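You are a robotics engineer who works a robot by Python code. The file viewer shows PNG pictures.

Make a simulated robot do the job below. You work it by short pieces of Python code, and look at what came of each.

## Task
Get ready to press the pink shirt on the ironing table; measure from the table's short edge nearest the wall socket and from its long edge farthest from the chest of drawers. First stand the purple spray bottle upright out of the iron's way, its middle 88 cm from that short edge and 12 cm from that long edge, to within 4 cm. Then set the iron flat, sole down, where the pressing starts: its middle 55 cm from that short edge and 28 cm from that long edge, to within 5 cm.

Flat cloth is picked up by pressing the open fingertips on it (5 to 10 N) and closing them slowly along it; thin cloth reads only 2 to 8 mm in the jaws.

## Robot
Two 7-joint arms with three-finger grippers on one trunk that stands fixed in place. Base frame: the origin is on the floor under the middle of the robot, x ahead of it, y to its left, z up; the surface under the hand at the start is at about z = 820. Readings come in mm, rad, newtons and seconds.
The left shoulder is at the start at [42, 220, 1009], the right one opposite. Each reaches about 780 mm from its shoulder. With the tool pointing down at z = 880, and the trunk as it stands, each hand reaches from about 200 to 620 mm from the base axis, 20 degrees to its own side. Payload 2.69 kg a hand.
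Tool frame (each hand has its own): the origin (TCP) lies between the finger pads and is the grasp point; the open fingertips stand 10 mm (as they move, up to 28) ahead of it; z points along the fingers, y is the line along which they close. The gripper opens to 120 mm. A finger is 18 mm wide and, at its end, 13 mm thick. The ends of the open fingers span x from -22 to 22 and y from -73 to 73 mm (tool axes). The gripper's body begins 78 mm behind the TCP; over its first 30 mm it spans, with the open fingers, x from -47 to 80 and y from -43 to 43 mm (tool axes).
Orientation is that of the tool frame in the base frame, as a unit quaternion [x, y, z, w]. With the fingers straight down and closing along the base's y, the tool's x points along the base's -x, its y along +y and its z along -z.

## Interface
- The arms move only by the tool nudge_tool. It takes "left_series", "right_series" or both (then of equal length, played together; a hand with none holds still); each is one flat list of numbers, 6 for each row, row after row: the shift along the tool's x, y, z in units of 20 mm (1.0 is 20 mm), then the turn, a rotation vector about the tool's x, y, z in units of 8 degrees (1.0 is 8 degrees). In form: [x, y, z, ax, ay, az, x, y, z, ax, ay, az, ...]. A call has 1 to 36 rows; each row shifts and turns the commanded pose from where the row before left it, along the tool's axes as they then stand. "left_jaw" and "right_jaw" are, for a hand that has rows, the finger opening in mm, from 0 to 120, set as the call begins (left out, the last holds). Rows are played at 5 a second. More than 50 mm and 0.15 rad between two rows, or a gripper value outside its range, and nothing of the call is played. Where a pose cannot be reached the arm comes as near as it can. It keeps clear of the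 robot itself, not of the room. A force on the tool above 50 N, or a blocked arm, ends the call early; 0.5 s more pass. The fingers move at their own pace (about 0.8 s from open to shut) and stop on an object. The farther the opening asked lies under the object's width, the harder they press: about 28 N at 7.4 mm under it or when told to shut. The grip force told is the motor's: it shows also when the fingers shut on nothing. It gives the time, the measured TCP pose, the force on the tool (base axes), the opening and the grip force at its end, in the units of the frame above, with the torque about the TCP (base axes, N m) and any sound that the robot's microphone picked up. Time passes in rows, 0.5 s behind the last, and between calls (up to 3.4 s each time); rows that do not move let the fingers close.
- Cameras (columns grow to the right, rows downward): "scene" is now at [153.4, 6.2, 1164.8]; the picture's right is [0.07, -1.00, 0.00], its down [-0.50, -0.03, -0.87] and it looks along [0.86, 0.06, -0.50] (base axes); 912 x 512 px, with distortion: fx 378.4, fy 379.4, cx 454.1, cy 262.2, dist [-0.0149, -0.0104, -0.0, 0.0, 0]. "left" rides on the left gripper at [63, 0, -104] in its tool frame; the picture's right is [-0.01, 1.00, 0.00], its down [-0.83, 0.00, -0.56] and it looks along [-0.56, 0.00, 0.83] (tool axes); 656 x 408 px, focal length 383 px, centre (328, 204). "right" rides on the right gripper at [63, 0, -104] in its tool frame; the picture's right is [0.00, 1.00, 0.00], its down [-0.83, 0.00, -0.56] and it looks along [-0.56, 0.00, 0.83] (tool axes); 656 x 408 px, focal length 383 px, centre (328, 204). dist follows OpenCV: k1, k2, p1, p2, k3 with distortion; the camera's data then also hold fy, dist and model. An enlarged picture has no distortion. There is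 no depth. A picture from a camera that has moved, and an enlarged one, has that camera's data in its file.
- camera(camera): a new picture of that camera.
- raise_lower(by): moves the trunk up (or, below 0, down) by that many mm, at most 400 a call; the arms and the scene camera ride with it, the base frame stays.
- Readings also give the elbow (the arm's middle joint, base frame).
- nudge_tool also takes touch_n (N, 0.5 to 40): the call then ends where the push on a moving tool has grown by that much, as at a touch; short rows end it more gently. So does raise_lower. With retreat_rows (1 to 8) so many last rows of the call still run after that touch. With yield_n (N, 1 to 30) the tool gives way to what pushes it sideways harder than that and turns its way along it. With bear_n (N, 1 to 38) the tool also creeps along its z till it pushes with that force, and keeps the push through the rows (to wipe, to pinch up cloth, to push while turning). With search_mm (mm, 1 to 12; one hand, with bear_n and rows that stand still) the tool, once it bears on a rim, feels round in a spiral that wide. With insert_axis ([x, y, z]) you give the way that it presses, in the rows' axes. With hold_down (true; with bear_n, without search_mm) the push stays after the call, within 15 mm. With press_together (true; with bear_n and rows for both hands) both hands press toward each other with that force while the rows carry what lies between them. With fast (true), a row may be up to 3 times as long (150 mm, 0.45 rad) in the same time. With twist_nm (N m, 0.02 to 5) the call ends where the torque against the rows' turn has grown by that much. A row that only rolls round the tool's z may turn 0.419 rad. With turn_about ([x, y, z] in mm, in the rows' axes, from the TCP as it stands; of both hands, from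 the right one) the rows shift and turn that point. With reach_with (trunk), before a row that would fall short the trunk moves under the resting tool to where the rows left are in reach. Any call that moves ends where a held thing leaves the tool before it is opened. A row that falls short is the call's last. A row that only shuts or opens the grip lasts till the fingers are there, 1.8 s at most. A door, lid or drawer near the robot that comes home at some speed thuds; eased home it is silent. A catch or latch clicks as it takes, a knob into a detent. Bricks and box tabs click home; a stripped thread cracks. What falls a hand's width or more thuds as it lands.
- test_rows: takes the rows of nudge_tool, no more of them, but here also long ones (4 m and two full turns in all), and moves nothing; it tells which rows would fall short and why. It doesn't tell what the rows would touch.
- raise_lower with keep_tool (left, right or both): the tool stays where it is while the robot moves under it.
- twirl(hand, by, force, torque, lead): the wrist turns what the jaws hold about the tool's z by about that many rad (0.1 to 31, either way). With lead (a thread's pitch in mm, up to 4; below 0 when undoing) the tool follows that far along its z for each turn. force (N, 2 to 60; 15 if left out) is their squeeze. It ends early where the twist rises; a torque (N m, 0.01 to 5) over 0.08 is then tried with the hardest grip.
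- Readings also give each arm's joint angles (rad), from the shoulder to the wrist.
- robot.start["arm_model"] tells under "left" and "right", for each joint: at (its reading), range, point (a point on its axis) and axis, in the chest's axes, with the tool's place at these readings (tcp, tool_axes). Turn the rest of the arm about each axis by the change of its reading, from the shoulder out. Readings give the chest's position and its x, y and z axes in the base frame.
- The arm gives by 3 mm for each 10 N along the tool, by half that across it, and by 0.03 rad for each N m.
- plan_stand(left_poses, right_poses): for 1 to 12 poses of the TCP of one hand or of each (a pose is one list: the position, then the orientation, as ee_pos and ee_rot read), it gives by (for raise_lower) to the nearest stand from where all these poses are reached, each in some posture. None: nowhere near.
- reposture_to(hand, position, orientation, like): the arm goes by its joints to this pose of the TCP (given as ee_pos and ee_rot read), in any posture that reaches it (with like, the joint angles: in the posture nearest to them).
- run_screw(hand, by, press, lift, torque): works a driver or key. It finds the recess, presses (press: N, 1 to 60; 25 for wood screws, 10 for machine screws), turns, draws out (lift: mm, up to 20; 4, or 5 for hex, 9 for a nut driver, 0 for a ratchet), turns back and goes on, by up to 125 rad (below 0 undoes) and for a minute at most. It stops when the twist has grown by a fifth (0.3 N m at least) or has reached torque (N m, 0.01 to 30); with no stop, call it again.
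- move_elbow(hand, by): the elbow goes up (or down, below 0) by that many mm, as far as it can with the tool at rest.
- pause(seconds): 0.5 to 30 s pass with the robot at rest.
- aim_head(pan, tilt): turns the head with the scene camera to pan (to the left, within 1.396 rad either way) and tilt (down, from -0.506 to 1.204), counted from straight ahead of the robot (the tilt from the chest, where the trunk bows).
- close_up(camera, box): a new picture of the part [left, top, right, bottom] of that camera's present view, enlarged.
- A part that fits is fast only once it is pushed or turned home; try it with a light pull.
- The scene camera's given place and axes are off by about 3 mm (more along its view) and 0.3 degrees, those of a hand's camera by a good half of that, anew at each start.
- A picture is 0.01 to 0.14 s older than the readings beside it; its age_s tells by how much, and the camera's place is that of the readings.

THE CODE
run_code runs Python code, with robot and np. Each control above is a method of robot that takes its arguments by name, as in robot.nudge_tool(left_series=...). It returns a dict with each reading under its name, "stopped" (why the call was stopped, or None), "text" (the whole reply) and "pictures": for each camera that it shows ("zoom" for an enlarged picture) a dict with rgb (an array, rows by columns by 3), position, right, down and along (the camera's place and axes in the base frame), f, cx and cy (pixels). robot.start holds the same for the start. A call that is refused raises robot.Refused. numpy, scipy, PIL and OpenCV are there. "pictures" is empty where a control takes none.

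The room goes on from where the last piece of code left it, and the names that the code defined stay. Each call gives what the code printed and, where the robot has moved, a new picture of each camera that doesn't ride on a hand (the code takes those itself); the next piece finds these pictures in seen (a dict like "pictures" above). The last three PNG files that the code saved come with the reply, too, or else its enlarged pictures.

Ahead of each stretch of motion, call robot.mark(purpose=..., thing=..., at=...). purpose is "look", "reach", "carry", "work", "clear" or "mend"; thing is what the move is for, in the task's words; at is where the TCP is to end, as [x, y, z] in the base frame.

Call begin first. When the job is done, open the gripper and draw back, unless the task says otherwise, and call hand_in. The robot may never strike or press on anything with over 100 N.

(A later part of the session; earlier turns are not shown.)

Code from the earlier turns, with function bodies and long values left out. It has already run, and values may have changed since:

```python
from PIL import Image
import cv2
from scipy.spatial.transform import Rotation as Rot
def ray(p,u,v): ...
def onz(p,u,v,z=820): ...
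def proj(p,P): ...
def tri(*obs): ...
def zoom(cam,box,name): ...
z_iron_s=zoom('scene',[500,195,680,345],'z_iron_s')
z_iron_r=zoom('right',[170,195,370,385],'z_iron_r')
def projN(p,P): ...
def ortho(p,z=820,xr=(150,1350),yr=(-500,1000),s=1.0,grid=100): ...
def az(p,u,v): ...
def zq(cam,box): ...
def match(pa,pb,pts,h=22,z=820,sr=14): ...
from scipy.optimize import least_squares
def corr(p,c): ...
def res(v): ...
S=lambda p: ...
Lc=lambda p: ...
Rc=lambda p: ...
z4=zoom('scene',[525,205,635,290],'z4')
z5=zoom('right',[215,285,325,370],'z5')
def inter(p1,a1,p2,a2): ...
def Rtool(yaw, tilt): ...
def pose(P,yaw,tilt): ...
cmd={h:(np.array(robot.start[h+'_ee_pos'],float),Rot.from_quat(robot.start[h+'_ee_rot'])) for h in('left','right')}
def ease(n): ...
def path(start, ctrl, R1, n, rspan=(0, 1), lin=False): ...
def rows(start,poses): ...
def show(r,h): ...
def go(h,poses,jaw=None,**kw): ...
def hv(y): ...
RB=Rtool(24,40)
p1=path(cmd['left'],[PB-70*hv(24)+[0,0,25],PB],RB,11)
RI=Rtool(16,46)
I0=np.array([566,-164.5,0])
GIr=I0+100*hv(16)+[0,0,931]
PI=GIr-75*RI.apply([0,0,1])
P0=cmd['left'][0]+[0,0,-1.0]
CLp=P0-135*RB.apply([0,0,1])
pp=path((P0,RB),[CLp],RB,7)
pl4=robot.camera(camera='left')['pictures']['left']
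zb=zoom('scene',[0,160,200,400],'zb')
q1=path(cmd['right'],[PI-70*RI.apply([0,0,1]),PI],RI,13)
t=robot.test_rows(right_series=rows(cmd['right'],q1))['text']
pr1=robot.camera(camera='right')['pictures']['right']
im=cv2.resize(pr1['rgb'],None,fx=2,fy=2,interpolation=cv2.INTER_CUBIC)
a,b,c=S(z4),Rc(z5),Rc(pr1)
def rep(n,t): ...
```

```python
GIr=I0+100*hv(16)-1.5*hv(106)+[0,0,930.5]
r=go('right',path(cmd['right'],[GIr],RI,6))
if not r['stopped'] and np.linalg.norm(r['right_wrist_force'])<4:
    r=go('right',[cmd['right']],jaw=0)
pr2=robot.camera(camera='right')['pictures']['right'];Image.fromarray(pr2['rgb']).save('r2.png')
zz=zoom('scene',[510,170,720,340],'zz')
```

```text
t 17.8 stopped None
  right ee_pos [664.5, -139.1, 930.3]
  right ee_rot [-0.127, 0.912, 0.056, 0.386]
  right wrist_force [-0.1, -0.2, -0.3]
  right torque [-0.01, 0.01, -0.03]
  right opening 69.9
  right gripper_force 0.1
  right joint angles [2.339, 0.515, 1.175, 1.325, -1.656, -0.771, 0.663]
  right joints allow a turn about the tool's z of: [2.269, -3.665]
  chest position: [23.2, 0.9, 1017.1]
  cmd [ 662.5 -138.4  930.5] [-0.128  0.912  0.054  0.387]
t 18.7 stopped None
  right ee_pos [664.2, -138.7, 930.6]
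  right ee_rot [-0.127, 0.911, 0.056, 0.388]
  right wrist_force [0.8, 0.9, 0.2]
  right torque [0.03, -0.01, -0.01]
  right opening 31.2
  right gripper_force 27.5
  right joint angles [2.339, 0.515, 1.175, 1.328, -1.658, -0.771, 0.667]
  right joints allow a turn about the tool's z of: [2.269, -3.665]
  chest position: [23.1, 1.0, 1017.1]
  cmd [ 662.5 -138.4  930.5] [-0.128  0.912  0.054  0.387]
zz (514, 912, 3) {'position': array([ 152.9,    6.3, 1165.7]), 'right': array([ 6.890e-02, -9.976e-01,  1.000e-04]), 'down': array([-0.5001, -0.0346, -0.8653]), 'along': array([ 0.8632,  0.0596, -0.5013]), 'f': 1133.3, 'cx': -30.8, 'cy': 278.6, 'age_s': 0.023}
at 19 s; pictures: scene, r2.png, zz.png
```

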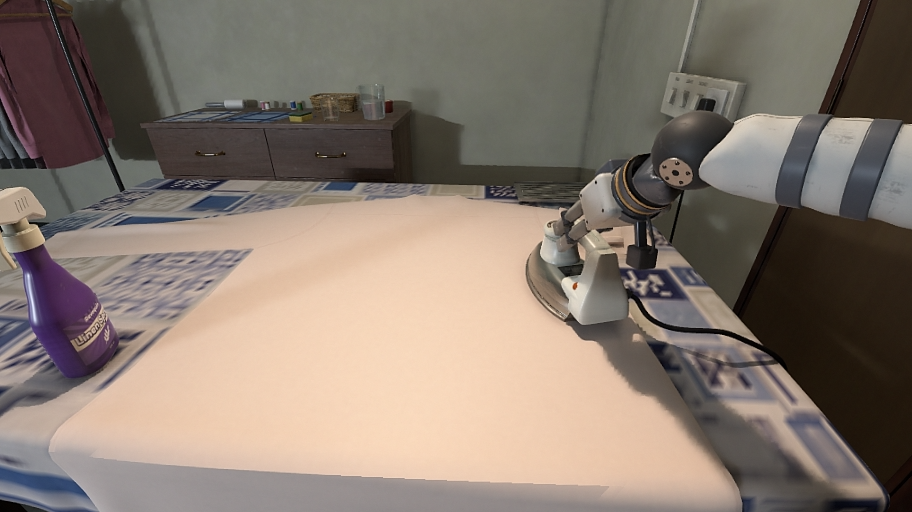

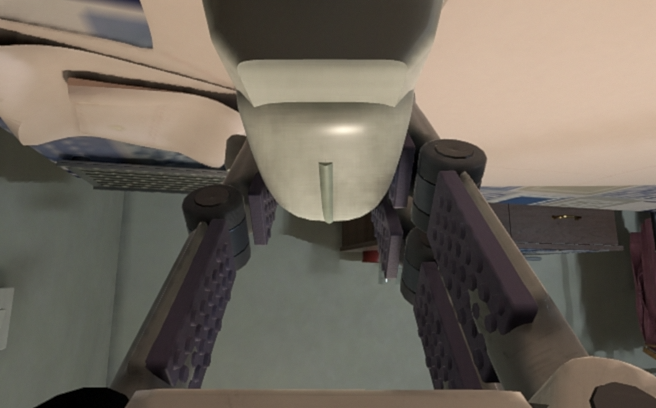

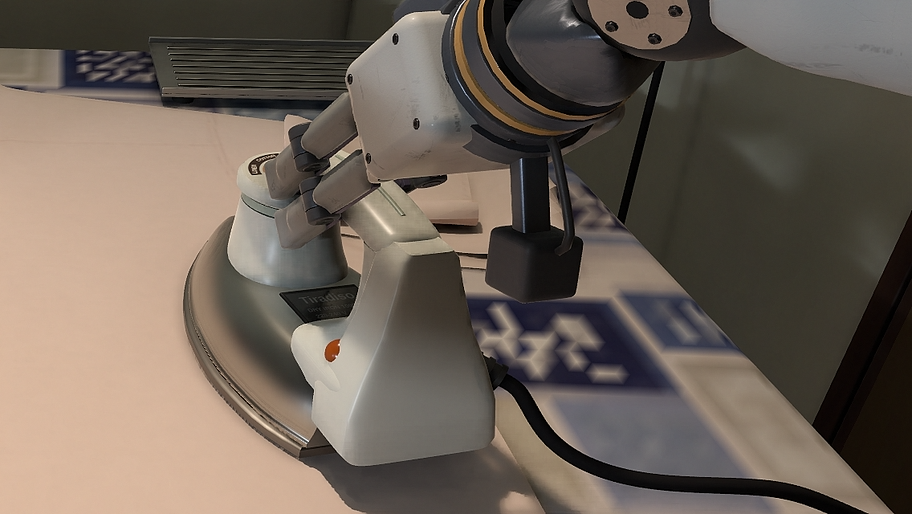

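```python
RI2=Rtool(30,46);TI=np.array([628,167,930.5])-24*hv(30)
robot.mark(purpose='carry',thing='iron',at=[float(x) for x in TI.round()])
dirn=(TI-GIr)/np.linalg.norm(TI-GIr)
UP=GIr+[0,0,48]+12*dirn
qa=path(cmd['right'],[GIr+[0,0,35],UP],RI,6)
qb=path(qa[-1],[TI+[0,0,50]-25*dirn,TI+[0,0,16]],RI2,16,rspan=(0,.92))
t=robot.test_rows(right_series=rows(cmd['right'],qa+qb+[(TI+[0,0,-5],RI2)]))['text'];print(t);assert 'every row' in t
r=go('right',qa)
pr3=robot.camera(camera='right')['pictures']['right'];Image.fromarray(pr3['rgb']).save('r3.png')
zz=zoom('scene',[510,150,760,350],'zz')
```

```text
every row is in reach
t 20.4 stopped stopped in row 6 (right hand): the held thing left the tool; the commanded pose is now the measured one
  right ee_pos [661.0, -126.9, 978.0]
  right ee_rot [-0.127, 0.911, 0.056, 0.388]
  right wrist_force [-0.1, 0.2, 0.0]
  right torque [0.0, -0.03, 0.01]
  right opening 0.0
  right gripper_force 23.7
  right joint angles [2.398, 0.48, 1.236, 1.272, -1.583, -0.869, 0.607]
  right joints allow a turn about the tool's z of: [2.269, -3.491]
  chest position: [22.9, 1.1, 1015.8]
  stopped in row 6 (right hand): the held thing left the tool; the commanded pose is now the measured one
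  cmd [ 661.  -126.9  978. ] [-0.127  0.911  0.056  0.388]
zz (514, 912, 3) {'position': array([ 153.1,    6.2, 1165.2]), 'right': array([ 0.0689, -0.9976,  0.    ]), 'down': array([-0.5001, -0.0345, -0.8653]), 'along': array([ 0.8632,  0.0596, -0.5013]), 'f': 957.8, 'cx': -8.9, 'cy': 288.2, 'age_s': 0.03}
at 21 s; pictures: scene, r3.png, zz.png
```

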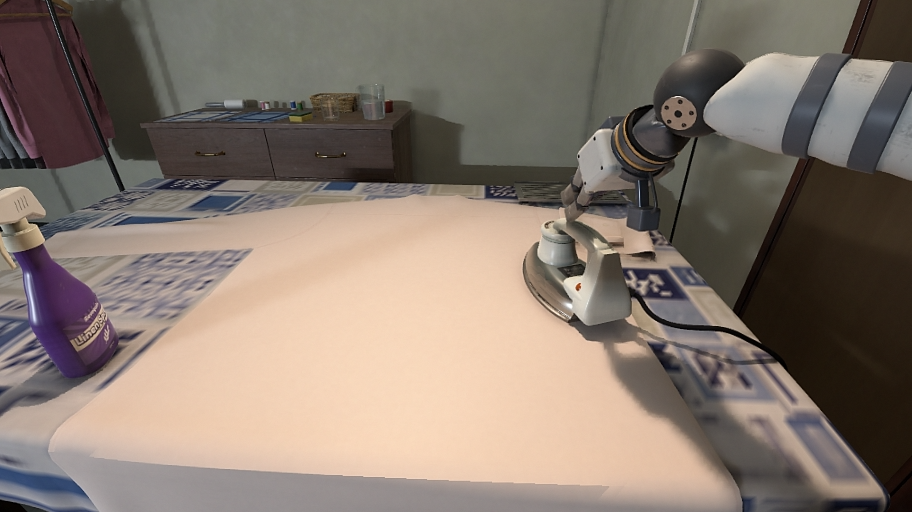

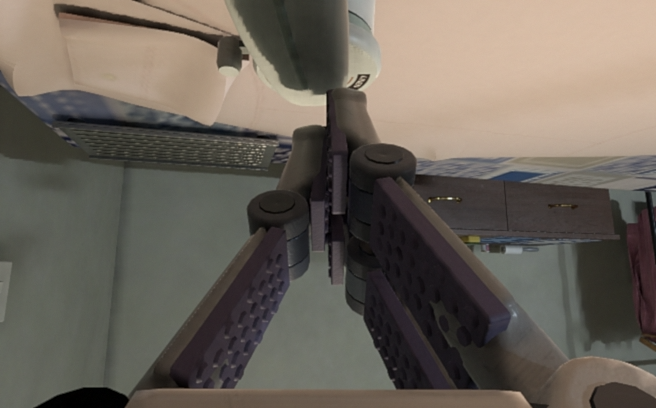

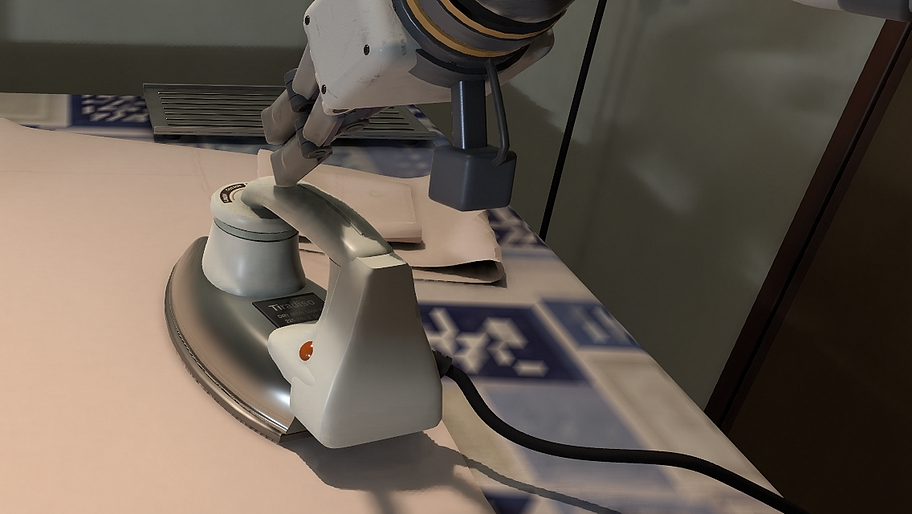

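```python
print(r['text'])
def toolcam(p,P,R):
    q=dict(p);Ri=R.inv()
    q['position']=Ri.apply(p['position']-np.array(P))
    for k in('right','down','along'):q[k]=Ri.apply(p[k])
    return q
tc=toolcam(Rc(pr3),r['right_ee_pos'],Rot.from_quat(r['right_ee_rot']))
print(tc['position'],tc['along'])
def onx(u,v,x):
    o,d=ray(tc,u,v);return (o+d*(x-o[0])/d[0]).round(1)
print('open70 thumb distal tip',onx(456/2,255/2,9),onx(469/2,336/2,-9),'root',onx(360/2,402/2,9),onx(388/2,500/2,-9))
print('open70 thumb prox tip',onx(305/2,447/2,9),onx(333/2,545/2,-9))
print('open70 finger distal tip',onx(869/2,183/2,22),'root',onx(972/2,308/2,22))
print('open70 finger prox tip',onx(1045/2,350/2,22),'root',onx(1108/2,622/2,22))
print('open0 finger distal tip',onx(328,90,22),'root',onx(331,152,22),' prox tip',onx(379,179,22),'root',onx(488,319,22))
print('open31 finger prox tip',onx(441,172,22),'root',onx(512,306,22))
print('open120 finger prox/dist',onx(531,108,22),onx(643,203,22))
zA=zoom('scene',[510,195,670,335],'zA')
zB=zoom('scene',[540,110,700,240],'zB')
Image.fromarray(cv2.resize(pr3['rgb'],None,fx=2,fy=2,interpolation=cv2.INTER_CUBIC)).save('r3.png')
```

```text
time_s: 20.4
left_ee_pos: [377.9, 458.2, 1140.6]
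left_ee_rot: [-0.195, 0.92, 0.069, 0.334]
left_wrist_force: [0.4, -1.1, -0.7]
left_torque: [0.01, -0.02, -0.01]
left_opening: 69.8
left_gripper_force: 0.0
left_joint angles: [2.791, 1.278, 1.726, 1.726, 1.426, 2.0, -2.435]
left_elbow: [112.7, 490.7, 1094.4]
right_ee_pos: [661.0, -126.9, 978.0]
right_ee_rot: [-0.127, 0.911, 0.056, 0.388]
right_wrist_force: [-0.1, 0.2, 0.0]
right_torque: [0.0, -0.03, 0.01]
right_opening: 0.0
right_gripper_force: 23.7
right_joint angles: [2.398, 0.48, 1.236, 1.272, -1.583, -0.869, 0.607]
right_elbow: [288.0, -330.7, 1118.1]
right joints allow a turn about the tool's z of: [2.269, -3.491]
trunk travel left (down, up): [-376.0, 61.0]
chest position: [22.9, 1.1, 1015.8]
chest axes: [[0.928, 0.0, -0.3725], [0.0, 1.0, 0.0], [0.3725, 0.0, 0.928]]
head pan, tilt: [0.07, 0.525]
stopped in row 6 (right hand): the held thing left the tool; the commanded pose is now the measured one
[  63.66892138   -2.23156864 -103.23267443] [-0.55726491  0.0013489   0.83033945]
open70 thumb distal tip [  9.  -38.6  27.9] [ -9.  -39.1  30.3] root [  9.  -40.4 -20.7] [ -9.  -40.7 -19.1]
open70 thumb prox tip [  9.  -43.8 -30.4] [ -9.  -45.3 -28.3]
open70 finger distal tip [22.  35.  29.6] root [ 22.   36.3 -19. ]
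open70 finger prox tip [ 22.   40.9 -29.3] root [ 22.   29.2 -67.5]
open0 finger distal tip [22.  -2.2 30.8] root [ 22.   -1.4 -18.3]  prox tip [ 22.    8.9 -31.3] root [ 22.   19.6 -68.9]
open31 finger prox tip [ 22.   23.1 -28.1] root [ 22.   23.7 -66.6]
open120 finger prox/dist [22.  61.6 13.5] [ 22.   60.1 -40.3]
zA (514, 912, 3) {'position': array([ 153.2,    6.2, 1165.2]), 'right': array([ 0.0689, -0.9976,  0.    ]), 'down': array([-0.5001, -0.0345, -0.8653]), 'along': array([ 0.8632,  0.0596, -0.5013]), 'f': 1382.4, 'cx': -43.4, 'cy': 246.5, 'age_s': 0.044}
zB (514, 912, 3) {'position': array([ 153.2,    6.2, 1165.2]), 'right': array([ 0.0689, -0.9976,  0.    ]), 'down': array([-0.5001, -0.0345, -0.8653]), 'along': array([ 0.8632,  0.0596, -0.5013]), 'f': 1477.6, 'cx': -198.2, 'cy': 600.4, 'age_s': 0.044}
at 21 s; pictures: zA.png, zB.png, r3.png
```

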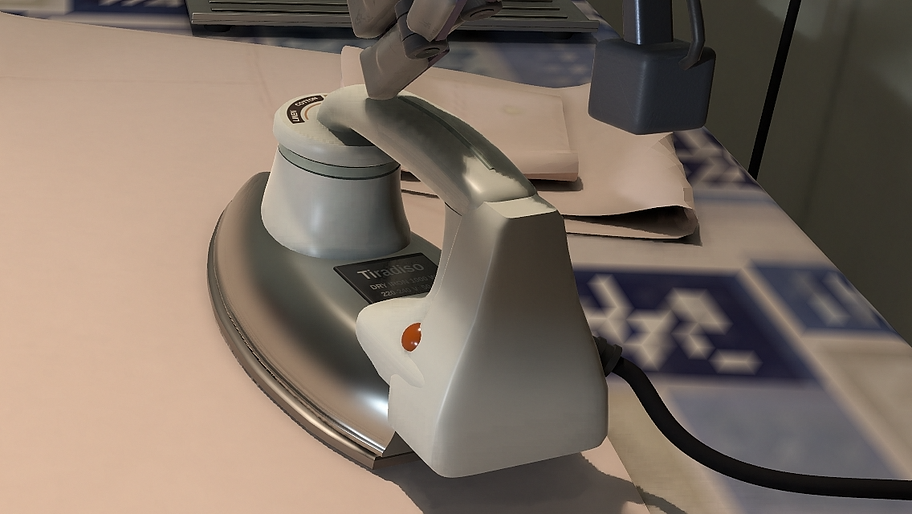

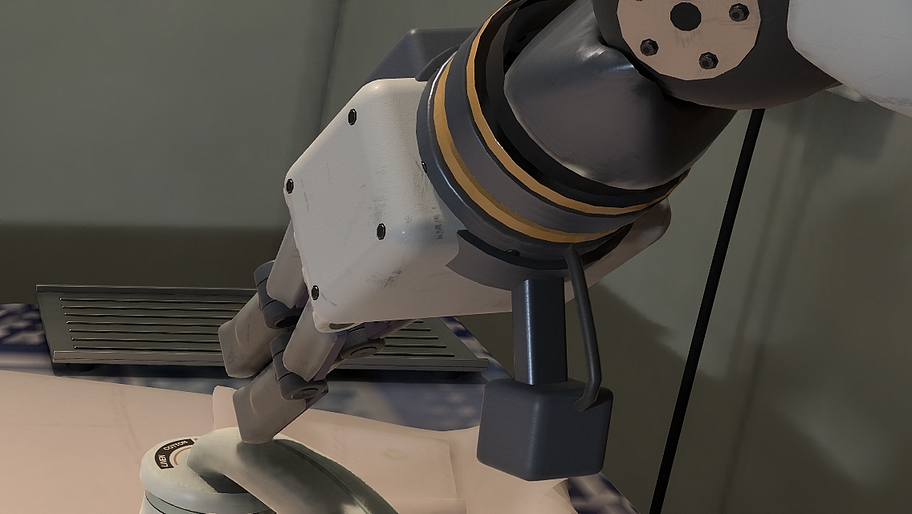

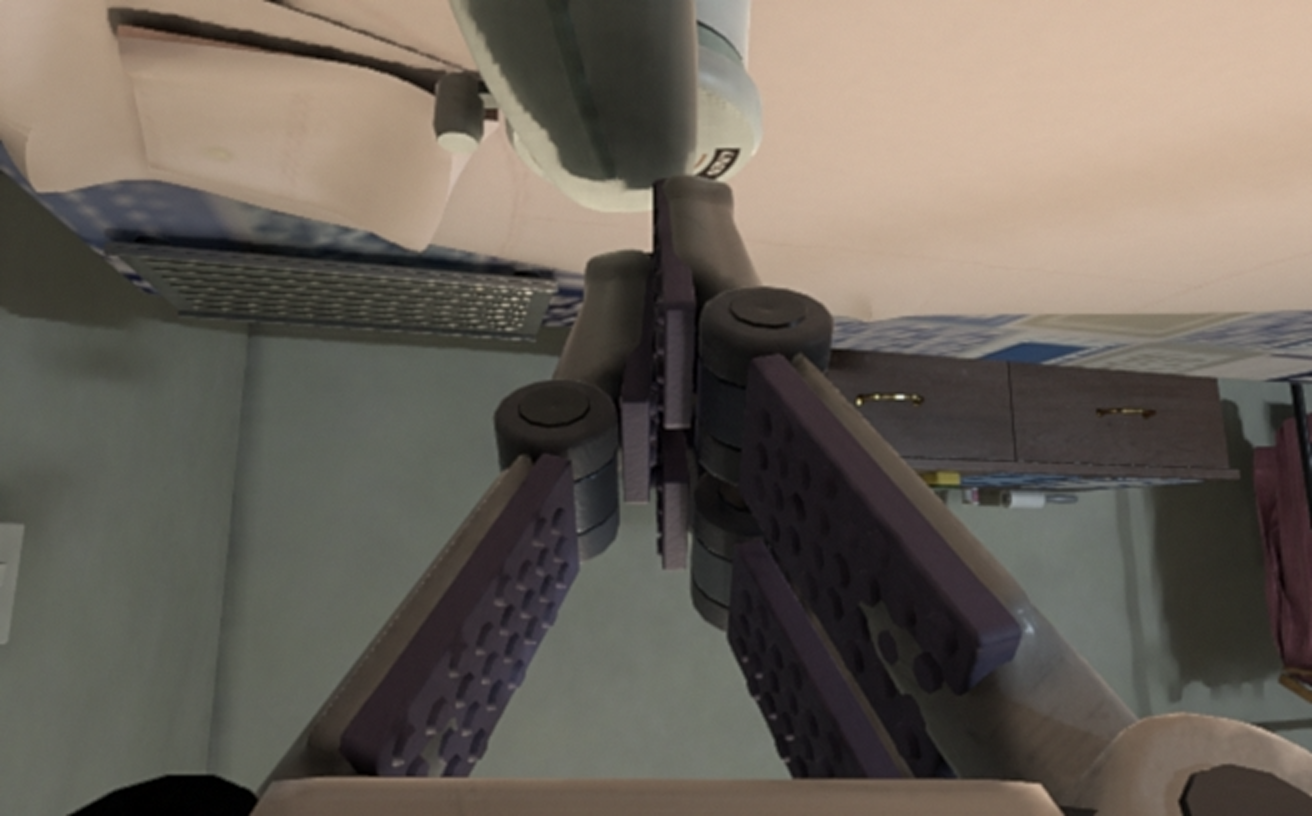

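```python
a,b,c,a4,b5=S(z_iron_s),Rc(z_iron_r),Rc(pr1),S(z4),Rc(z5)
M={'sole':tri((a,364,432),(b,358,72))[0],'lamp':tri((a,401,311),(b,337,149))[0],'bbL':tri((a,420,438),(b,328,59))[0],'bbR':tri((a,582,415),(b,217,84))[0],
'hrL':np.array([602.1,-144.9,930.3]),'hrR':np.array([608.2,-166.7,930.5]),'plate':np.array([663.2,-114.7,867.6]),'d1':np.array([704.1,-100.3,914.7]),'d2':np.array([703.5,-105.3,916.3]),'lever':np.array([722,-164.4,910.5]),'sf':np.array([675.9,-134.7,939.5])}
A=S(zA);C=Rc(pr3)
obs=[('sole',A,373,470),('lamp',A,412,337),('bbL',A,437,472),('bbR',A,603,443),('hrL',A,484,203),('hrR',A,539,196),('plate',A,332,266),('d1',A,291,124),('d2',A,303,122),('lever',C,459/2,143/2),('sf',C,608/2,178/2),('d1',C,739/2,149/2),('d2',C,718/2,149/2)]
O0=I0-2*hv(106)
def loc(X):return np.array([(X-O0)@hv(16),(X-O0)@hv(106),X[2]])
ML={k:loc(X) for k,X in M.items()}
def W(l,v):return np.array([v[0],v[1],0])+l[0]*hv(v[2])+l[1]*hv(v[2]+90)+[0,0,l[2]]
def rr(v,obs):
    o=[]
    for k,p,u,w in obs:
        og,d=ray(p,u,w);X=W(ML[k],v)-og;o+=list(X-d*(X@d))
    return o
s=least_squares(rr,[566,-166,20],args=(obs,));V1=s.x;print(V1,np.abs(s.fun).max(),'middle',W([122,0,0],V1))
for k in ML:print(k,ML[k].round(1))
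def onside(p,u,v,side,V):
    o,d=ray(p,u,v);n=hv(V[2]+90);O=np.array([V[0],V[1],0]);t=(side-(o-O)@n)/(d@n);X=o+t*d;return np.array([(X-O)@hv(V[2]),side,X[2]]).round(1)
zC=zoom('scene',[530,210,630,310],'zC')
im=cv2.resize(zC['rgb'],None,fx=2,fy=2,interpolation=cv2.INTER_CUBIC)
def poly(im,p,pts,col,sc=2):
    q=np.array([proj(p,x)*sc for x in pts]).round().astype(np.int32);cv2.polylines(im,[q],False,col,1,cv2.LINE_AA)
th=np.linspace(0,2*np.pi,50)
for s_,zc in [(55,926),(80,930),(105,930)]:
    poly(im,S(zC),[W([s_,15.8*np.cos(t),zc+10*np.sin(t)],V1) for t in th],(255,0,0))
for rad,z in [(26,912),(24,900),(29,868)]:
    poly(im,S(zC),[W([152+rad*np.cos(t),rad*np.sin(t),z],V1) for t in th],(0,255,0))
Image.fromarray(im).save('zC.png')
```

```text
[ 566.70158868 -172.88369425   19.8691338 ] 1.0386360114684265 middle [ 681.43909445 -131.41919414    0.        ]
sole [ 26.1  44.4 827.3]
lamp [ 38.2  31.6 878. ]
bbL [  1.2  36.  843. ]
bbR [ -1.  -32.1 845. ]
hrL [ 40.1  10.9 930.3]
hrR [ 40.  -11.7 930.5]
plate [107.2  23.1 867.6]
d1 [150.4  25.6 914.7]
d2 [148.5  21.  916.3]
lever [150.  -40.9 910.5]
sf [1.139e+02 4.000e-01 9.395e+02]
zC (514, 912, 3) {'position': array([ 153.2,    6.2, 1165.2]), 'right': array([ 0.0689, -0.9976,  0.    ]), 'down': array([-0.5001, -0.0345, -0.8653]), 'along': array([ 0.8632,  0.0596, -0.5013]), 'f': 1941.6, 'cx': -192.1, 'cy': 268.2, 'age_s': 0.044}
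at 21 s; pictures: zC.png
```

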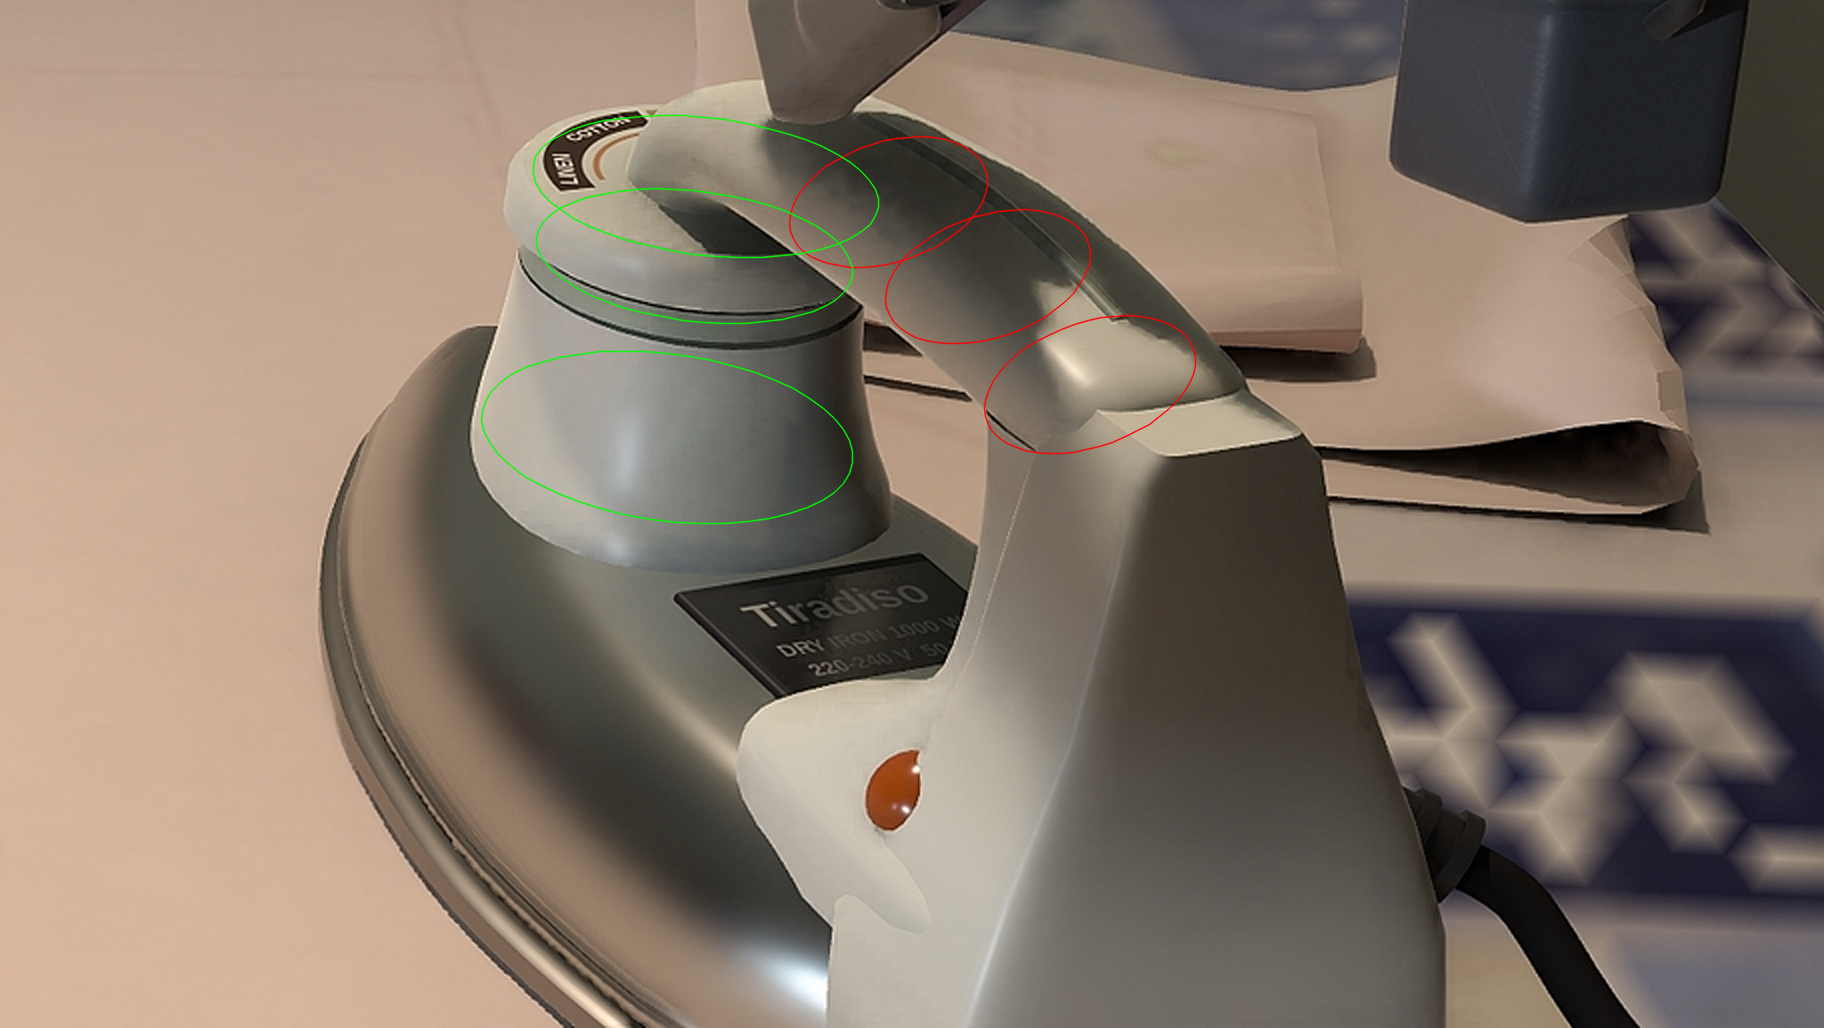

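```python
def Rside(h,dip=0):
    z=hv(h)*np.cos(np.radians(dip))+np.array([0,0,-np.sin(np.radians(dip))]);x=hv(h+90);y=np.cross(z,x)
    return Rot.from_matrix(np.array([x,y,z]).T)
AM=robot.start['arm_model'];CP=np.array(r['chest position']);CA=np.array(r['chest axes']).T
def fk(h,q):
    m=AM[h];R=np.eye(3);t=np.zeros(3);pts=[]
    for i in range(7):
        p=np.array(m['point'][i]);ax=np.array(m['axis'][i]);ax=ax/np.linalg.norm(ax);pts.append(R@p+t)
        Ri=Rot.from_rotvec(ax*(q[i]-m['at'][i])).as_matrix();t=t+R@(p-Ri@p);R=R@Ri
    P=R@np.array(m['tcp'])+t;T=R@np.array(m['tool_axes']).T
    return CP+CA@P,Rot.from_matrix(CA@T),[CP+CA@x for x in pts]
for h in('left','right'):
    P,R,pts=fk(h,r[h+'_joint angles']);print(h,P.round(),R.as_quat().round(3),pts[3].round())
GOAL=np.array([628,167,0])
def plan(h,alpha,head2,sc):
    hd=V1[2]-alpha;R=Rside(hd);G=W([sc,0,930],V1)+3*hv(hd);PG=G-75*hv(hd)
    R2=Rside(head2-alpha);T=GOAL+[0,0,930]-(122-sc)*hv(head2)+3*hv(head2-alpha)
    return G,PG,R,T,R2
for h,alpha,head2 in [('left',65,20),('left',70,20),('left',75,20),('left',80,20),('left',85,20),('right',55,45),('right',55,60),('right',60,45),('right',60,60),('right',60,75)]:
    G,PG,R,T,R2=plan(h,alpha,head2,100)
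    if h=='left': a1=path(cmd[h],[PG-90*R.apply([0,0,1])+[0,0,40],PG],R,12)
    else: a1=path(cmd[h],[PG+[0,0,90],PG],R,12)
    a2=path(a1[-1],[G],R,2);a3=path(a2[-1],[G+[0,0,40],T+[0,0,40],T],R2,10);a4=path(a3[-1],[T-80*R2.apply([0,0,1])],R2,2)
    print(h,alpha,head2,robot.test_rows(**{h+'_series':rows(cmd[h],a1+a2+a3+a4)})['text'][:500],'\n')
```

```text
left [ 378.  459. 1139.] [-0.195  0.92   0.069  0.333] [ 112.  492. 1094.]
right [ 661. -127.  978.] [-0.126  0.911  0.056  0.389] [ 290. -330. 1117.]
left 65 20 every row is in reach 

left 70 20 every row is in reach 

left 75 20 every row is in reach 

left 80 20 every row is in reach 

left 85 20 every row is in reach 

right 55 45 right hand would fall short: row 21, 22, 23, 24, 25, 26 (row 21: the arm would meet the robot's body; short by 30.0 mm and 0.035 rad; no clear posture reaches the last pose from here; it does with the tool turned by [0.035, 0.175, 0.192] rad about the base axes; with reach_with the robot looks for a place from which the rows are in reach) 

right 55 60 every row is in reach 

right 60 45 right hand would fall short: row 20, 21, 22, 23, 24, 25, 26 (row 20: the arm would meet the robot's body; short by 16.0 mm and 0.017 rad; no clear posture reaches the last pose from here; it does with the tool turned by [0.052, 0.175, 0.192] rad about the base axes; with reach_with the robot looks for a place from which the rows are in reach) 

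right 60 60 every row is in reach 

right 60 75 every row is in reach
at 21 s; pictures: scene
```

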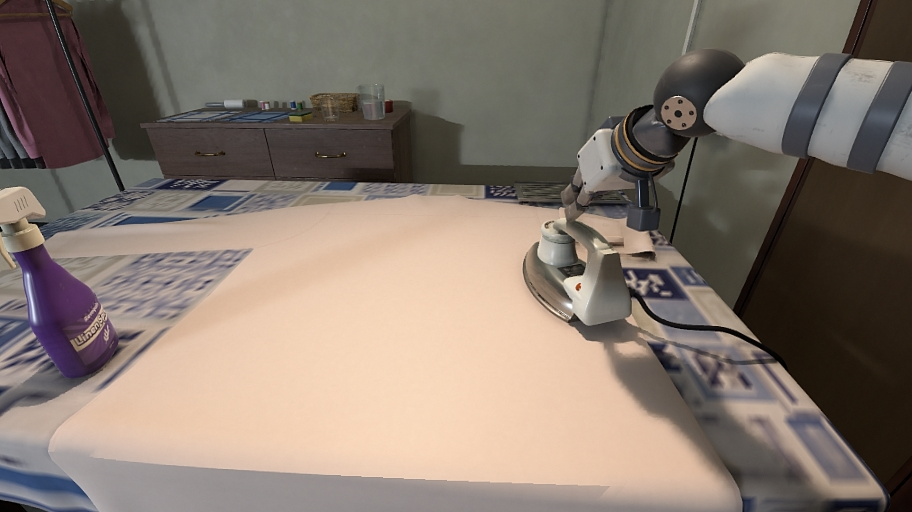

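```python
print('bulge',[onside(S(zC),u/2,v/2,sd,V1) for (u,v,sd) in [(738,765,36),(770,705,28),(850,682,18),(985,420,14),(975,560,17),(940,675,22)]])
def ik(h,q,poses):
    q=np.array(q,float);out=[];rg=np.array(AM[h]['range'])
    for P,R in poses:
        def err(q):
            p,t,_=fk(h,q);return np.r_[(P-p)/300,(R*t.inv()).as_rotvec()]
        for it in range(25):
            e=err(q)
            if np.linalg.norm(e)<1e-3:break
            J=np.array([(e-err(q+1e-4*np.eye(7)[i]))/1e-4 for i in range(7)]).T
            dq=J.T@np.linalg.solve(J@J.T+1e-3*np.eye(6),e);dq*=min(1,.1/np.abs(dq).max());q=np.clip(q+dq,rg[:,0],rg[:,1])
        out.append((q.copy(),fk(h,q)[2],P))
    return out
print(ik('left',robot.start['left_joint angles'],p1)[-1][0].round(2),'real [2.74, 0.578, 1.187, 1.339, 1.557, 1.475, -2.063]')
G,PG,RG,T,RT=plan('left',72,30,100)
print(G,PG,T)
L0=cmd['left'][0]
a1=path(cmd['left'],[L0+[25,-170,5],PG-130*RG.apply([0,0,1])+[0,0,25],PG],RG,24)
a2=path(a1[-1],[G],RG,2);a3=path(a2[-1],[G+[0,0,40],T+[0,0,40],T],RT,8);a4=path(a3[-1],[T-80*RT.apply([0,0,1])],RT,2)
def dbot(X):
    d=[]
    for c,rad in [([468,497,z],45) for z in range(830,940,10)]+[([468,497,z],25) for z in range(940,1040,10)]+[([425,478,z],15) for z in range(980,1040,10)]:d.append(np.linalg.norm(X-np.array(c))-rad)
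    return min(d)
for q,pts,P in ik('left',r['left_joint angles'],a1+a2+a3+a4):
    print(q.round(2),'elbow',pts[3].round(),'wrist',pts[5].round(),'tcp',P.round(),'bottle',round(min(dbot(a+(b-a)*t) for a,b in((pts[3],pts[5]),(pts[5],P)) for t in np.linspace(0,1,12))))
print(robot.test_rows(left_series=rows(cmd['left'],a1+a2+a3+a4))['text'])
rw=np.array(rows(cmd['left'],a1)).reshape(-1,6);print(np.linalg.norm(rw[:,:3],axis=1).max()*20,np.radians(np.linalg.norm(rw[:,3:],axis=1).max()*8))
```

```text
bulge [array([ 65.8,  36. , 865.5]), array([ 72.3,  28. , 870.1]), array([ 69. ,  18. , 874.3]), array([ 56.5,  14. , 922. ]), array([ 49. ,  17. , 905.2]), array([ 44.9,  22. , 890.6])]
[ 2.81  0.54  1.05  1.34  1.65  1.39 -2.06] real [2.74, 0.578, 1.187, 1.339, 1.557, 1.475, -2.063]
[ 662.59030461 -141.26464376  930.        ] [616.55080326 -82.05852656 930.        ] [611.17687559 153.99260818 930.        ]
[ 2.79  1.28  1.73  1.75  1.43  2.   -2.42] elbow [ 112.  492. 1094.] wrist [ 248.  396. 1307.] tcp [ 379.  454. 1139.] bottle 106
[ 2.79  1.28  1.73  1.78  1.43  1.98 -2.41] elbow [ 112.  492. 1093.] wrist [ 245.  388. 1304.] tcp [ 380.  446. 1140.] bottle 108
[ 2.78  1.28  1.73  1.84  1.43  1.96 -2.4 ] elbow [ 112.  492. 1093.] wrist [ 241.  374. 1299.] tcp [ 382.  433. 1140.] bottle 111
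[ 2.78  1.28  1.74  1.91  1.43  1.92 -2.38] elbow [ 113.  492. 1093.] wrist [ 237.  357. 1291.] tcp [ 385.  414. 1139.] bottle 117
[ 2.77  1.27  1.74  2.    1.43  1.88 -2.36] elbow [ 115.  492. 1093.] wrist [ 231.  335. 1280.] tcp [ 390.  392. 1137.] bottle 127
[ 2.75  1.26  1.74  2.1   1.41  1.82 -2.34] elbow [ 118.  490. 1094.] wrist [ 226.  312. 1265.] tcp [ 395.  365. 1134.] bottle 142
[ 2.73  1.24  1.73  2.2   1.36  1.75 -2.32] elbow [ 124.  488. 1096.] wrist [ 222.  287. 1247.] tcp [ 403.  335. 1129.] bottle 161
[ 2.7   1.22  1.72  2.29  1.29  1.68 -2.3 ] elbow [ 132.  485. 1098.] wrist [ 220.  262. 1223.] tcp [ 412.  302. 1121.] bottle 184
[ 2.65  1.18  1.69  2.38  1.17  1.6  -2.28] elbow [ 144.  480. 1099.] wrist [ 222.  239. 1196.] tcp [ 423.  268. 1110.] bottle 210
[ 2.59  1.13  1.64  2.46  1.02  1.53 -2.26] elbow [ 160.  473. 1099.] wrist [ 226.  219. 1165.] tcp [ 435.  233. 1096.] bottle 239
[ 2.51  1.07  1.57  2.51  0.81  1.46 -2.26] elbow [ 180.  464. 1096.] wrist [ 235.  201. 1131.] tcp [ 449.  199. 1078.] bottle 237
[ 2.42  1.01  1.49  2.51  0.58  1.39 -2.27] elbow [ 201.  453. 1087.] wrist [ 249.  187. 1096.] tcp [ 464.  165. 1058.] bottle 217
[ 2.33  0.95  1.41  2.49  0.34  1.31 -2.3 ] elbow [ 221.  442. 1075.] wrist [ 265.  176. 1059.] tcp [ 480.  134. 1036.] bottle 196
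[ 2.25  0.89  1.34  2.42  0.13  1.21 -2.34] elbow [ 240.  430. 1062.] wrist [ 286.  166. 1028.] tcp [ 497.  102. 1015.] bottle 179
[ 2.18  0.82  1.29  2.32 -0.04  1.09 -2.37] elbow [ 256.  416. 1050.] wrist [ 310.  156. 1001.] tcp [514.  72. 996.] bottle 166
[ 2.13  0.75  1.25  2.2  -0.18  0.96 -2.39] elbow [ 270.  401. 1041.] wrist [336. 146. 978.] tcp [531.  43. 980.] bottle 158
[ 2.09  0.68  1.23  2.07 -0.31  0.83 -2.39] elbow [ 283.  384. 1033.] wrist [363. 136. 961.] tcp [548.  16. 966.] bottle 155
[ 2.06  0.61  1.23  1.93 -0.42  0.71 -2.38] elbow [ 294.  367. 1026.] wrist [390. 127. 949.] tcp [564.  -9. 955.] bottle 156
[ 2.02  0.55  1.25  1.79 -0.53  0.59 -2.36] elbow [ 304.  351. 1018.] wrist [415. 117. 940.] tcp [579. -30. 946.] bottle 161
[ 1.99  0.5   1.28  1.67 -0.65  0.47 -2.32] elbow [ 311.  336. 1009.] wrist [438. 109. 935.] tcp [592. -49. 940.] bottle 167
[ 1.94  0.45  1.33  1.56 -0.77  0.37 -2.28] elbow [316. 323. 999.] wrist [456. 102. 932.] tcp [602. -63. 935.] bottle 175
[ 1.9   0.41  1.39  1.47 -0.88  0.29 -2.24] elbow [319. 313. 988.] wrist [470.  97. 931.] tcp [610. -74. 932.] bottle 181
[ 1.86  0.39  1.44  1.42 -0.97  0.22 -2.21] elbow [320. 307. 978.] wrist [478.  93. 930.] tcp [615. -80. 931.] bottle 186
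[ 1.84  0.38  1.47  1.4  -1.01  0.2  -2.2 ] elbow [320. 304. 975.] wrist [481.  92. 930.] tcp [617. -82. 930.] bottle 188
[ 1.74  0.24  1.64  1.19 -1.17  0.07 -2.16] elbow [325. 264. 950.] wrist [504.  62. 930.] tcp [ 640. -112.  930.] bottle 223
[ 1.58  0.02  2.06  0.92 -1.29 -0.18 -2.43] elbow [318. 203. 914.] wrist [527.  33. 930.] tcp [ 663. -141.  930.] bottle 285
[ 1.63  0.06  1.97  0.96 -1.31 -0.14 -2.3 ] elbow [322. 213. 926.] wrist [526.  36. 942.] tcp [ 662. -138.  942.] bottle 274
[ 1.85  0.22  1.57  1.13 -1.26  0.07 -1.97] elbow [330. 257. 978.] wrist [517.  63. 959.] tcp [ 657. -108.  959.] bottle 225
[ 1.97  0.39  1.39  1.33 -1.08  0.18 -2.  ] elbow [ 321.  307. 1009.] wrist [503. 111. 968.] tcp [648. -56. 968.] bottle 185
[ 2.    0.58  1.37  1.49 -1.08  0.19 -2.01] elbow [ 300.  358. 1014.] wrist [487. 168. 970.] tcp [637.   6. 970.] bottle 158
[ 1.93  0.77  1.47  1.6  -1.2   0.13 -1.96] elbow [ 270.  403. 1000.] wrist [470. 225. 968.] tcp [626.  68. 968.] bottle 144
[ 1.58  0.88  1.94  1.65 -1.41 -0.1  -1.96] elbow [237. 428. 942.] wrist [457. 272. 959.] tcp [617. 120. 959.] bottle 138
[ 1.37  0.9   2.17  1.66 -1.26 -0.18 -2.21] elbow [217. 434. 912.] wrist [449. 299. 942.] tcp [612. 150. 942.] bottle 136
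[ 1.31  0.89  2.22  1.65 -1.24 -0.19 -2.27] elbow [213. 433. 902.] wrist [447. 301. 930.] tcp [611. 154. 930.] bottle 136
[ 1.18  1.    2.33  1.77 -1.16 -0.2  -2.34] elbow [181. 455. 901.] wrist [418. 328. 930.] tcp [581. 181. 930.] bottle 128
[ 1.    1.09  2.52  1.87 -1.04 -0.24 -2.45] elbow [146. 472. 900.] wrist [388. 355. 930.] tcp [552. 208. 930.] bottle 118
every row is in reach
41.76393121390753 0.16247266831661833
at 21 s; pictures: scene
```

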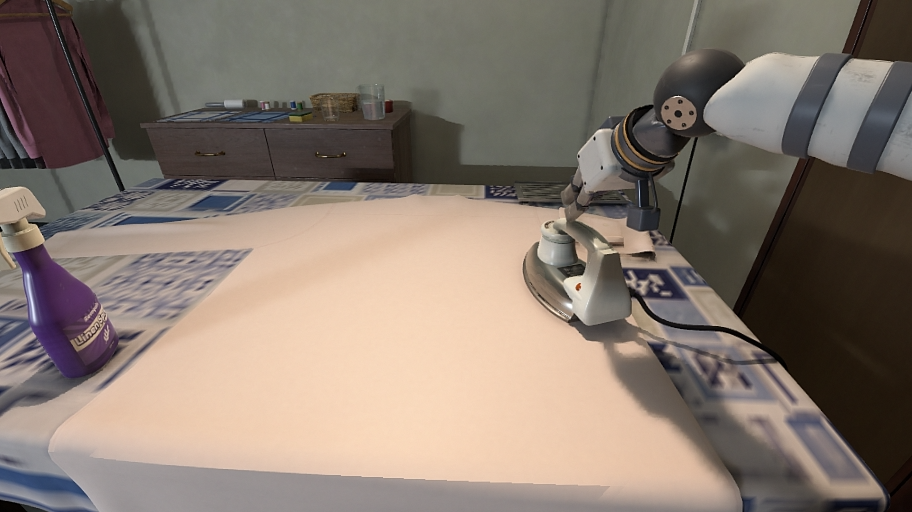

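```python
ease_cos=ease
def ease_trap(n,k=3):
    v=np.minimum(1,np.minimum(np.arange(1,n+1),np.arange(n,0,-1))/(k+1));return np.cumsum(v)/v.sum()
G,PG,RG,T,RT=plan('left',78,30,101)
ease=ease_trap
a1=path(cmd['left'],[L0+[55,-170,5],PG-130*RG.apply([0,0,1])+[0,0,25],PG],RG,22)
ease=ease_cos
R0=cmd['right'][0];RP=np.array([455,-215,1090.]);RR=Rtool(16,15)
b1=path(cmd['right'],[R0+[-30,-10,70],RP],RR,11);b1+= [b1[-1]]*(len(a1)-len(b1))
rw=np.array(rows(cmd['left'],a1)).reshape(-1,6);print(np.linalg.norm(rw[:,:3],axis=1).max()*20,np.radians(np.linalg.norm(rw[:,3:],axis=1).max()*8))
a2=path(a1[-1],[G],RG,2);a3=path(a2[-1],[G+[0,0,40],T+[0,0,40],T],RT,8);a4=path(a3[-1],[T-70*RT.apply([0,0,1])],RT,2)
full=a1+a2+a3+a4
t=robot.test_rows(left_series=rows(cmd['left'],full),right_series=rows(cmd['right'],b1+[b1[-1]]*12))['text'];print(t);assert 'every row' in t
robot.mark(purpose='mend',thing='iron',at=[float(x) for x in G.round()])
r=robot.nudge_tool(left_series=rows(cmd['left'],a1),right_series=rows(cmd['right'],b1),left_jaw=48,right_jaw=120)
show(r,'left');show(r,'right');print(r['left_elbow'])
if not r['stopped']: cmd['left']=a1[-1];cmd['right']=b1[-1]
print(cmd['left'][0],cmd['left'][1].as_quat())
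pl5=robot.camera(camera='left')['pictures']['left'];Image.fromarray(cv2.resize(pl5['rgb'],None,fx=2,fy=2,interpolation=cv2.INTER_CUBIC)).save('l5.png')
pr5=robot.camera(camera='right')['pictures']['right'];Image.fromarray(pr5['rgb']).save('r5.png')
```

```text
33.39660906080137 0.13471998166131446
every row is in reach
t 26.2 stopped None
  left ee_pos [621.1, -77.5, 933.9]
  left ee_rot [0.679, 0.193, 0.193, 0.681]
  left wrist_force [0.3, -0.1, -0.7]
  left torque [-0.01, -0.02, -0.03]
  left opening 47.7
  left gripper_force 0.1
  left joint angles [1.543, 0.332, 1.998, 1.281, -1.103, -0.232, -2.48]
  left joints allow a turn about the tool's z of: [0.698, -6.283]
  right joints allow a turn about the tool's z of: [2.618, -3.491]
  chest position: [23.4, 1.1, 1015.3]
t 26.2 stopped None
  right ee_pos [455.9, -215.4, 1090.4]
  right ee_rot [-0.139, 0.981, 0.019, 0.131]
  right wrist_force [0.6, 0.6, -0.7]
  right torque [0.02, -0.01, 0.0]
  right opening 119.9
  right gripper_force 0.0
  right joint angles [2.789, 0.684, 1.335, 1.408, -1.098, -1.733, 0.456]
  left joints allow a turn about the tool's z of: [0.698, -6.283]
  right joints allow a turn about the tool's z of: [2.618, -3.491]
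  chest position: [23.4, 1.1, 1015.3]
[308.3, 292.4, 902.5]
[623.67457092 -77.41007662 930.        ] [0.67993681 0.19412867 0.19412867 0.67993681]
at 26 s; pictures: scene, l5.png, r5.png
```

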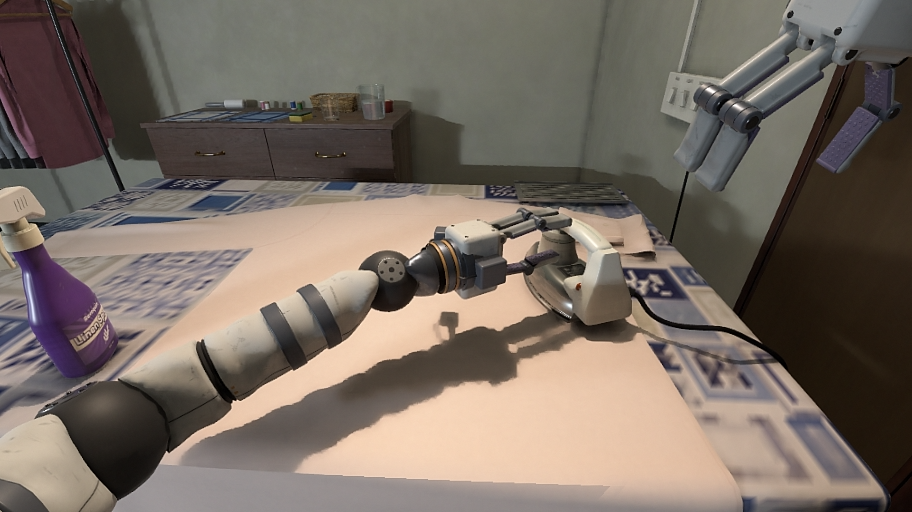

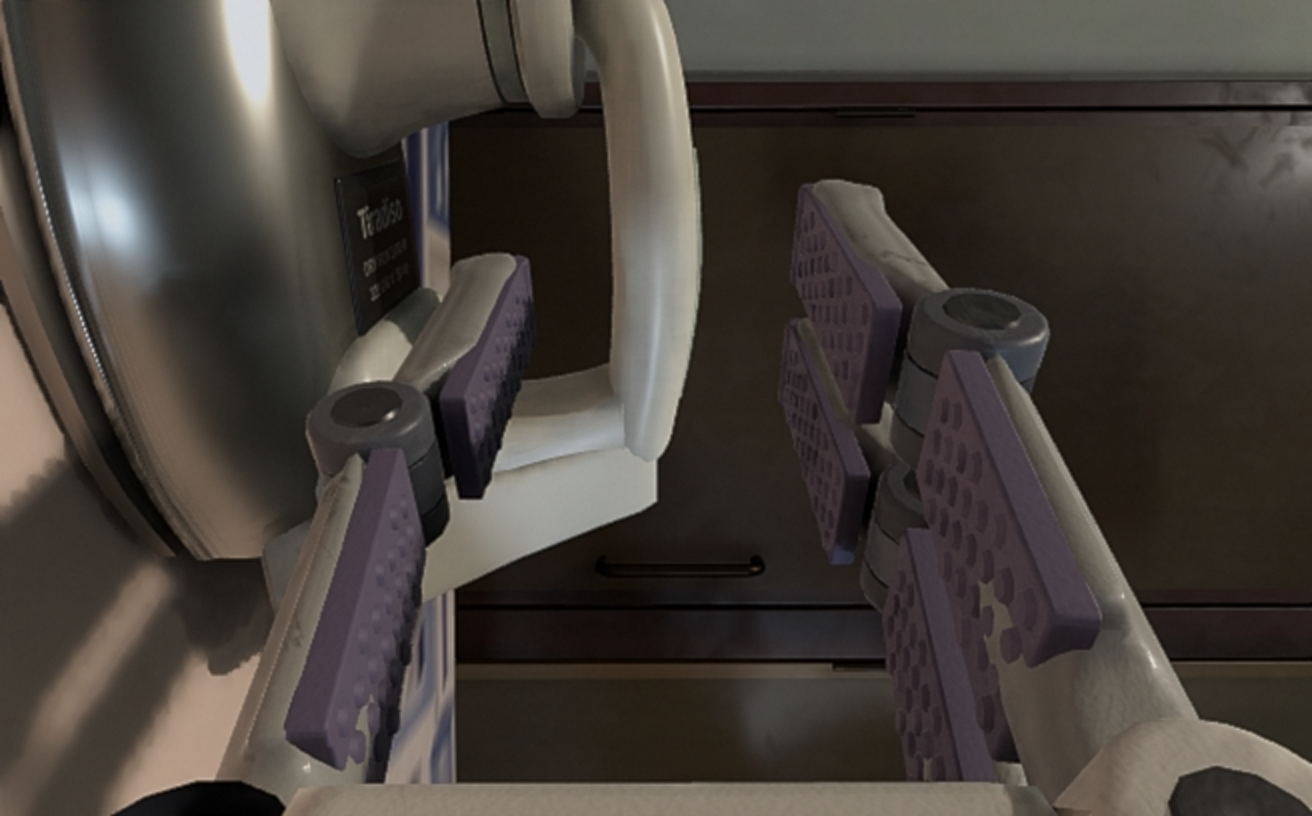

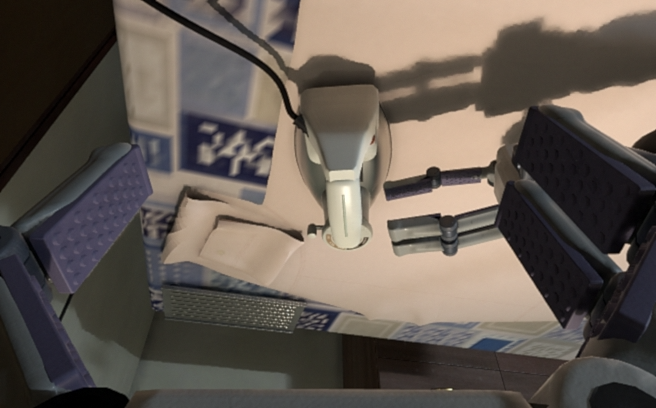

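```python
C5=Lc(pl5)
for n,(u,v,sd) in {'stripe front':(696,150,0),'top':(701,240,0),'top2':(692,350,0),'bot front':(604,110,0),'bot':(610,200,0),'bot2':(612,290,0),'bot rear':(610,362,0),'cap rear':(560,118,-8),'post':(500,107,-8),'plate':(336,180,23.1),'backtop':(656,502,10),'hrL':(656,461,10.9)}.items():
    print(n,onside(C5,u/2,v/2,sd,V1))
print(C5['position'])
zz=zoom('right',[280,140,480,270],'zz')
```

```text
stripe front [113.9   0.  940.7]
top [ 93.4   0.  942.2]
top2 [ 65.7   0.  940.4]
bot front [122.6   0.  919.8]
bot [102.8   0.  920.6]
bot2 [ 81.2   0.  920.5]
bot rear [ 62.6   0.  919.5]
cap rear [120.8  -8.  908.8]
post [123.2  -8.  894.8]
plate [109.7  23.1 866. ]
backtop [ 27.5  10.  931.2]
hrL [ 39.8  10.9 931.2]
[620.82532391  44.18197126 931.34138656]
zz (408, 656, 3) {'position': array([ 369.2, -240.9, 1173.3]), 'right': array([-0.2815,  0.9596, -0.0012]), 'down': array([0.6307, 0.186 , 0.7534]), 'along': array([ 0.7231,  0.2114, -0.6575]), 'f': 1200.7, 'cx': 164.8, 'cy': 200.9, 'age_s': 0.046}
at 26 s; pictures: zz.png
```

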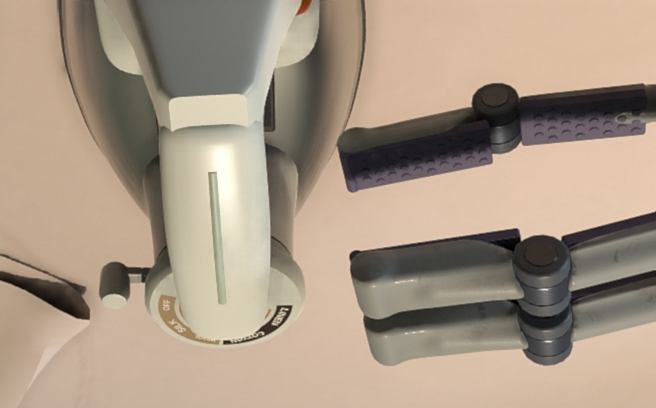

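```python
G=W([102,0,931],V1)+3*RG.apply([0,0,1])
r=go('left',path(cmd['left'],[G],RG,8));print(r['left_elbow'])
if not r['stopped'] and np.linalg.norm(r['left_wrist_force'])<3 and np.linalg.norm(np.array(r['left_ee_pos'])-G)<4.5:
    r=go('left',[cmd['left']],jaw=0)
pl6=robot.camera(camera='left')['pictures']['left'];Image.fromarray(pl6['rgb']).save('l6.png')
zz=zoom('right',[280,140,480,270],'zz')
zy=zoom('scene',[480,185,680,335],'zy')
```

```text
t 28.2 stopped None
  left ee_pos [662.6, -141.4, 935.3]
  left ee_rot [0.679, 0.193, 0.193, 0.681]
  left wrist_force [-0.1, -0.4, -0.1]
  left torque [0.01, -0.01, 0.01]
  left opening 47.7
  left gripper_force 0.1
  left joint angles [1.576, -0.024, 2.194, 0.791, -1.033, -0.394, -2.794]
  left joints allow a turn about the tool's z of: [0.175, -6.283]
  chest position: [23.7, -1.1, 1016.1]
  cmd [ 664.2 -140.8  931. ] [0.68  0.194 0.194 0.68 ]
[316.4, 188.3, 919.7]
zz (408, 656, 3) {'position': array([ 369.3, -240.9, 1173.3]), 'right': array([-0.2815,  0.9596, -0.0013]), 'down': array([0.6307, 0.1861, 0.7534]), 'along': array([ 0.7231,  0.2113, -0.6575]), 'f': 1200.7, 'cx': 164.8, 'cy': 200.9, 'age_s': 0.031}
zy (514, 912, 3) {'position': array([ 153.5,    6.2, 1164.6]), 'right': array([ 0.0689, -0.9976,  0.    ]), 'down': array([-0.5001, -0.0345, -0.8653]), 'along': array([ 0.8632,  0.0596, -0.5013]), 'f': 1290.1, 'cx': 23.7, 'cy': 264.3, 'age_s': 0.028}
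at 28 s; pictures: scene, l6.png, zz.png, zy.png
```

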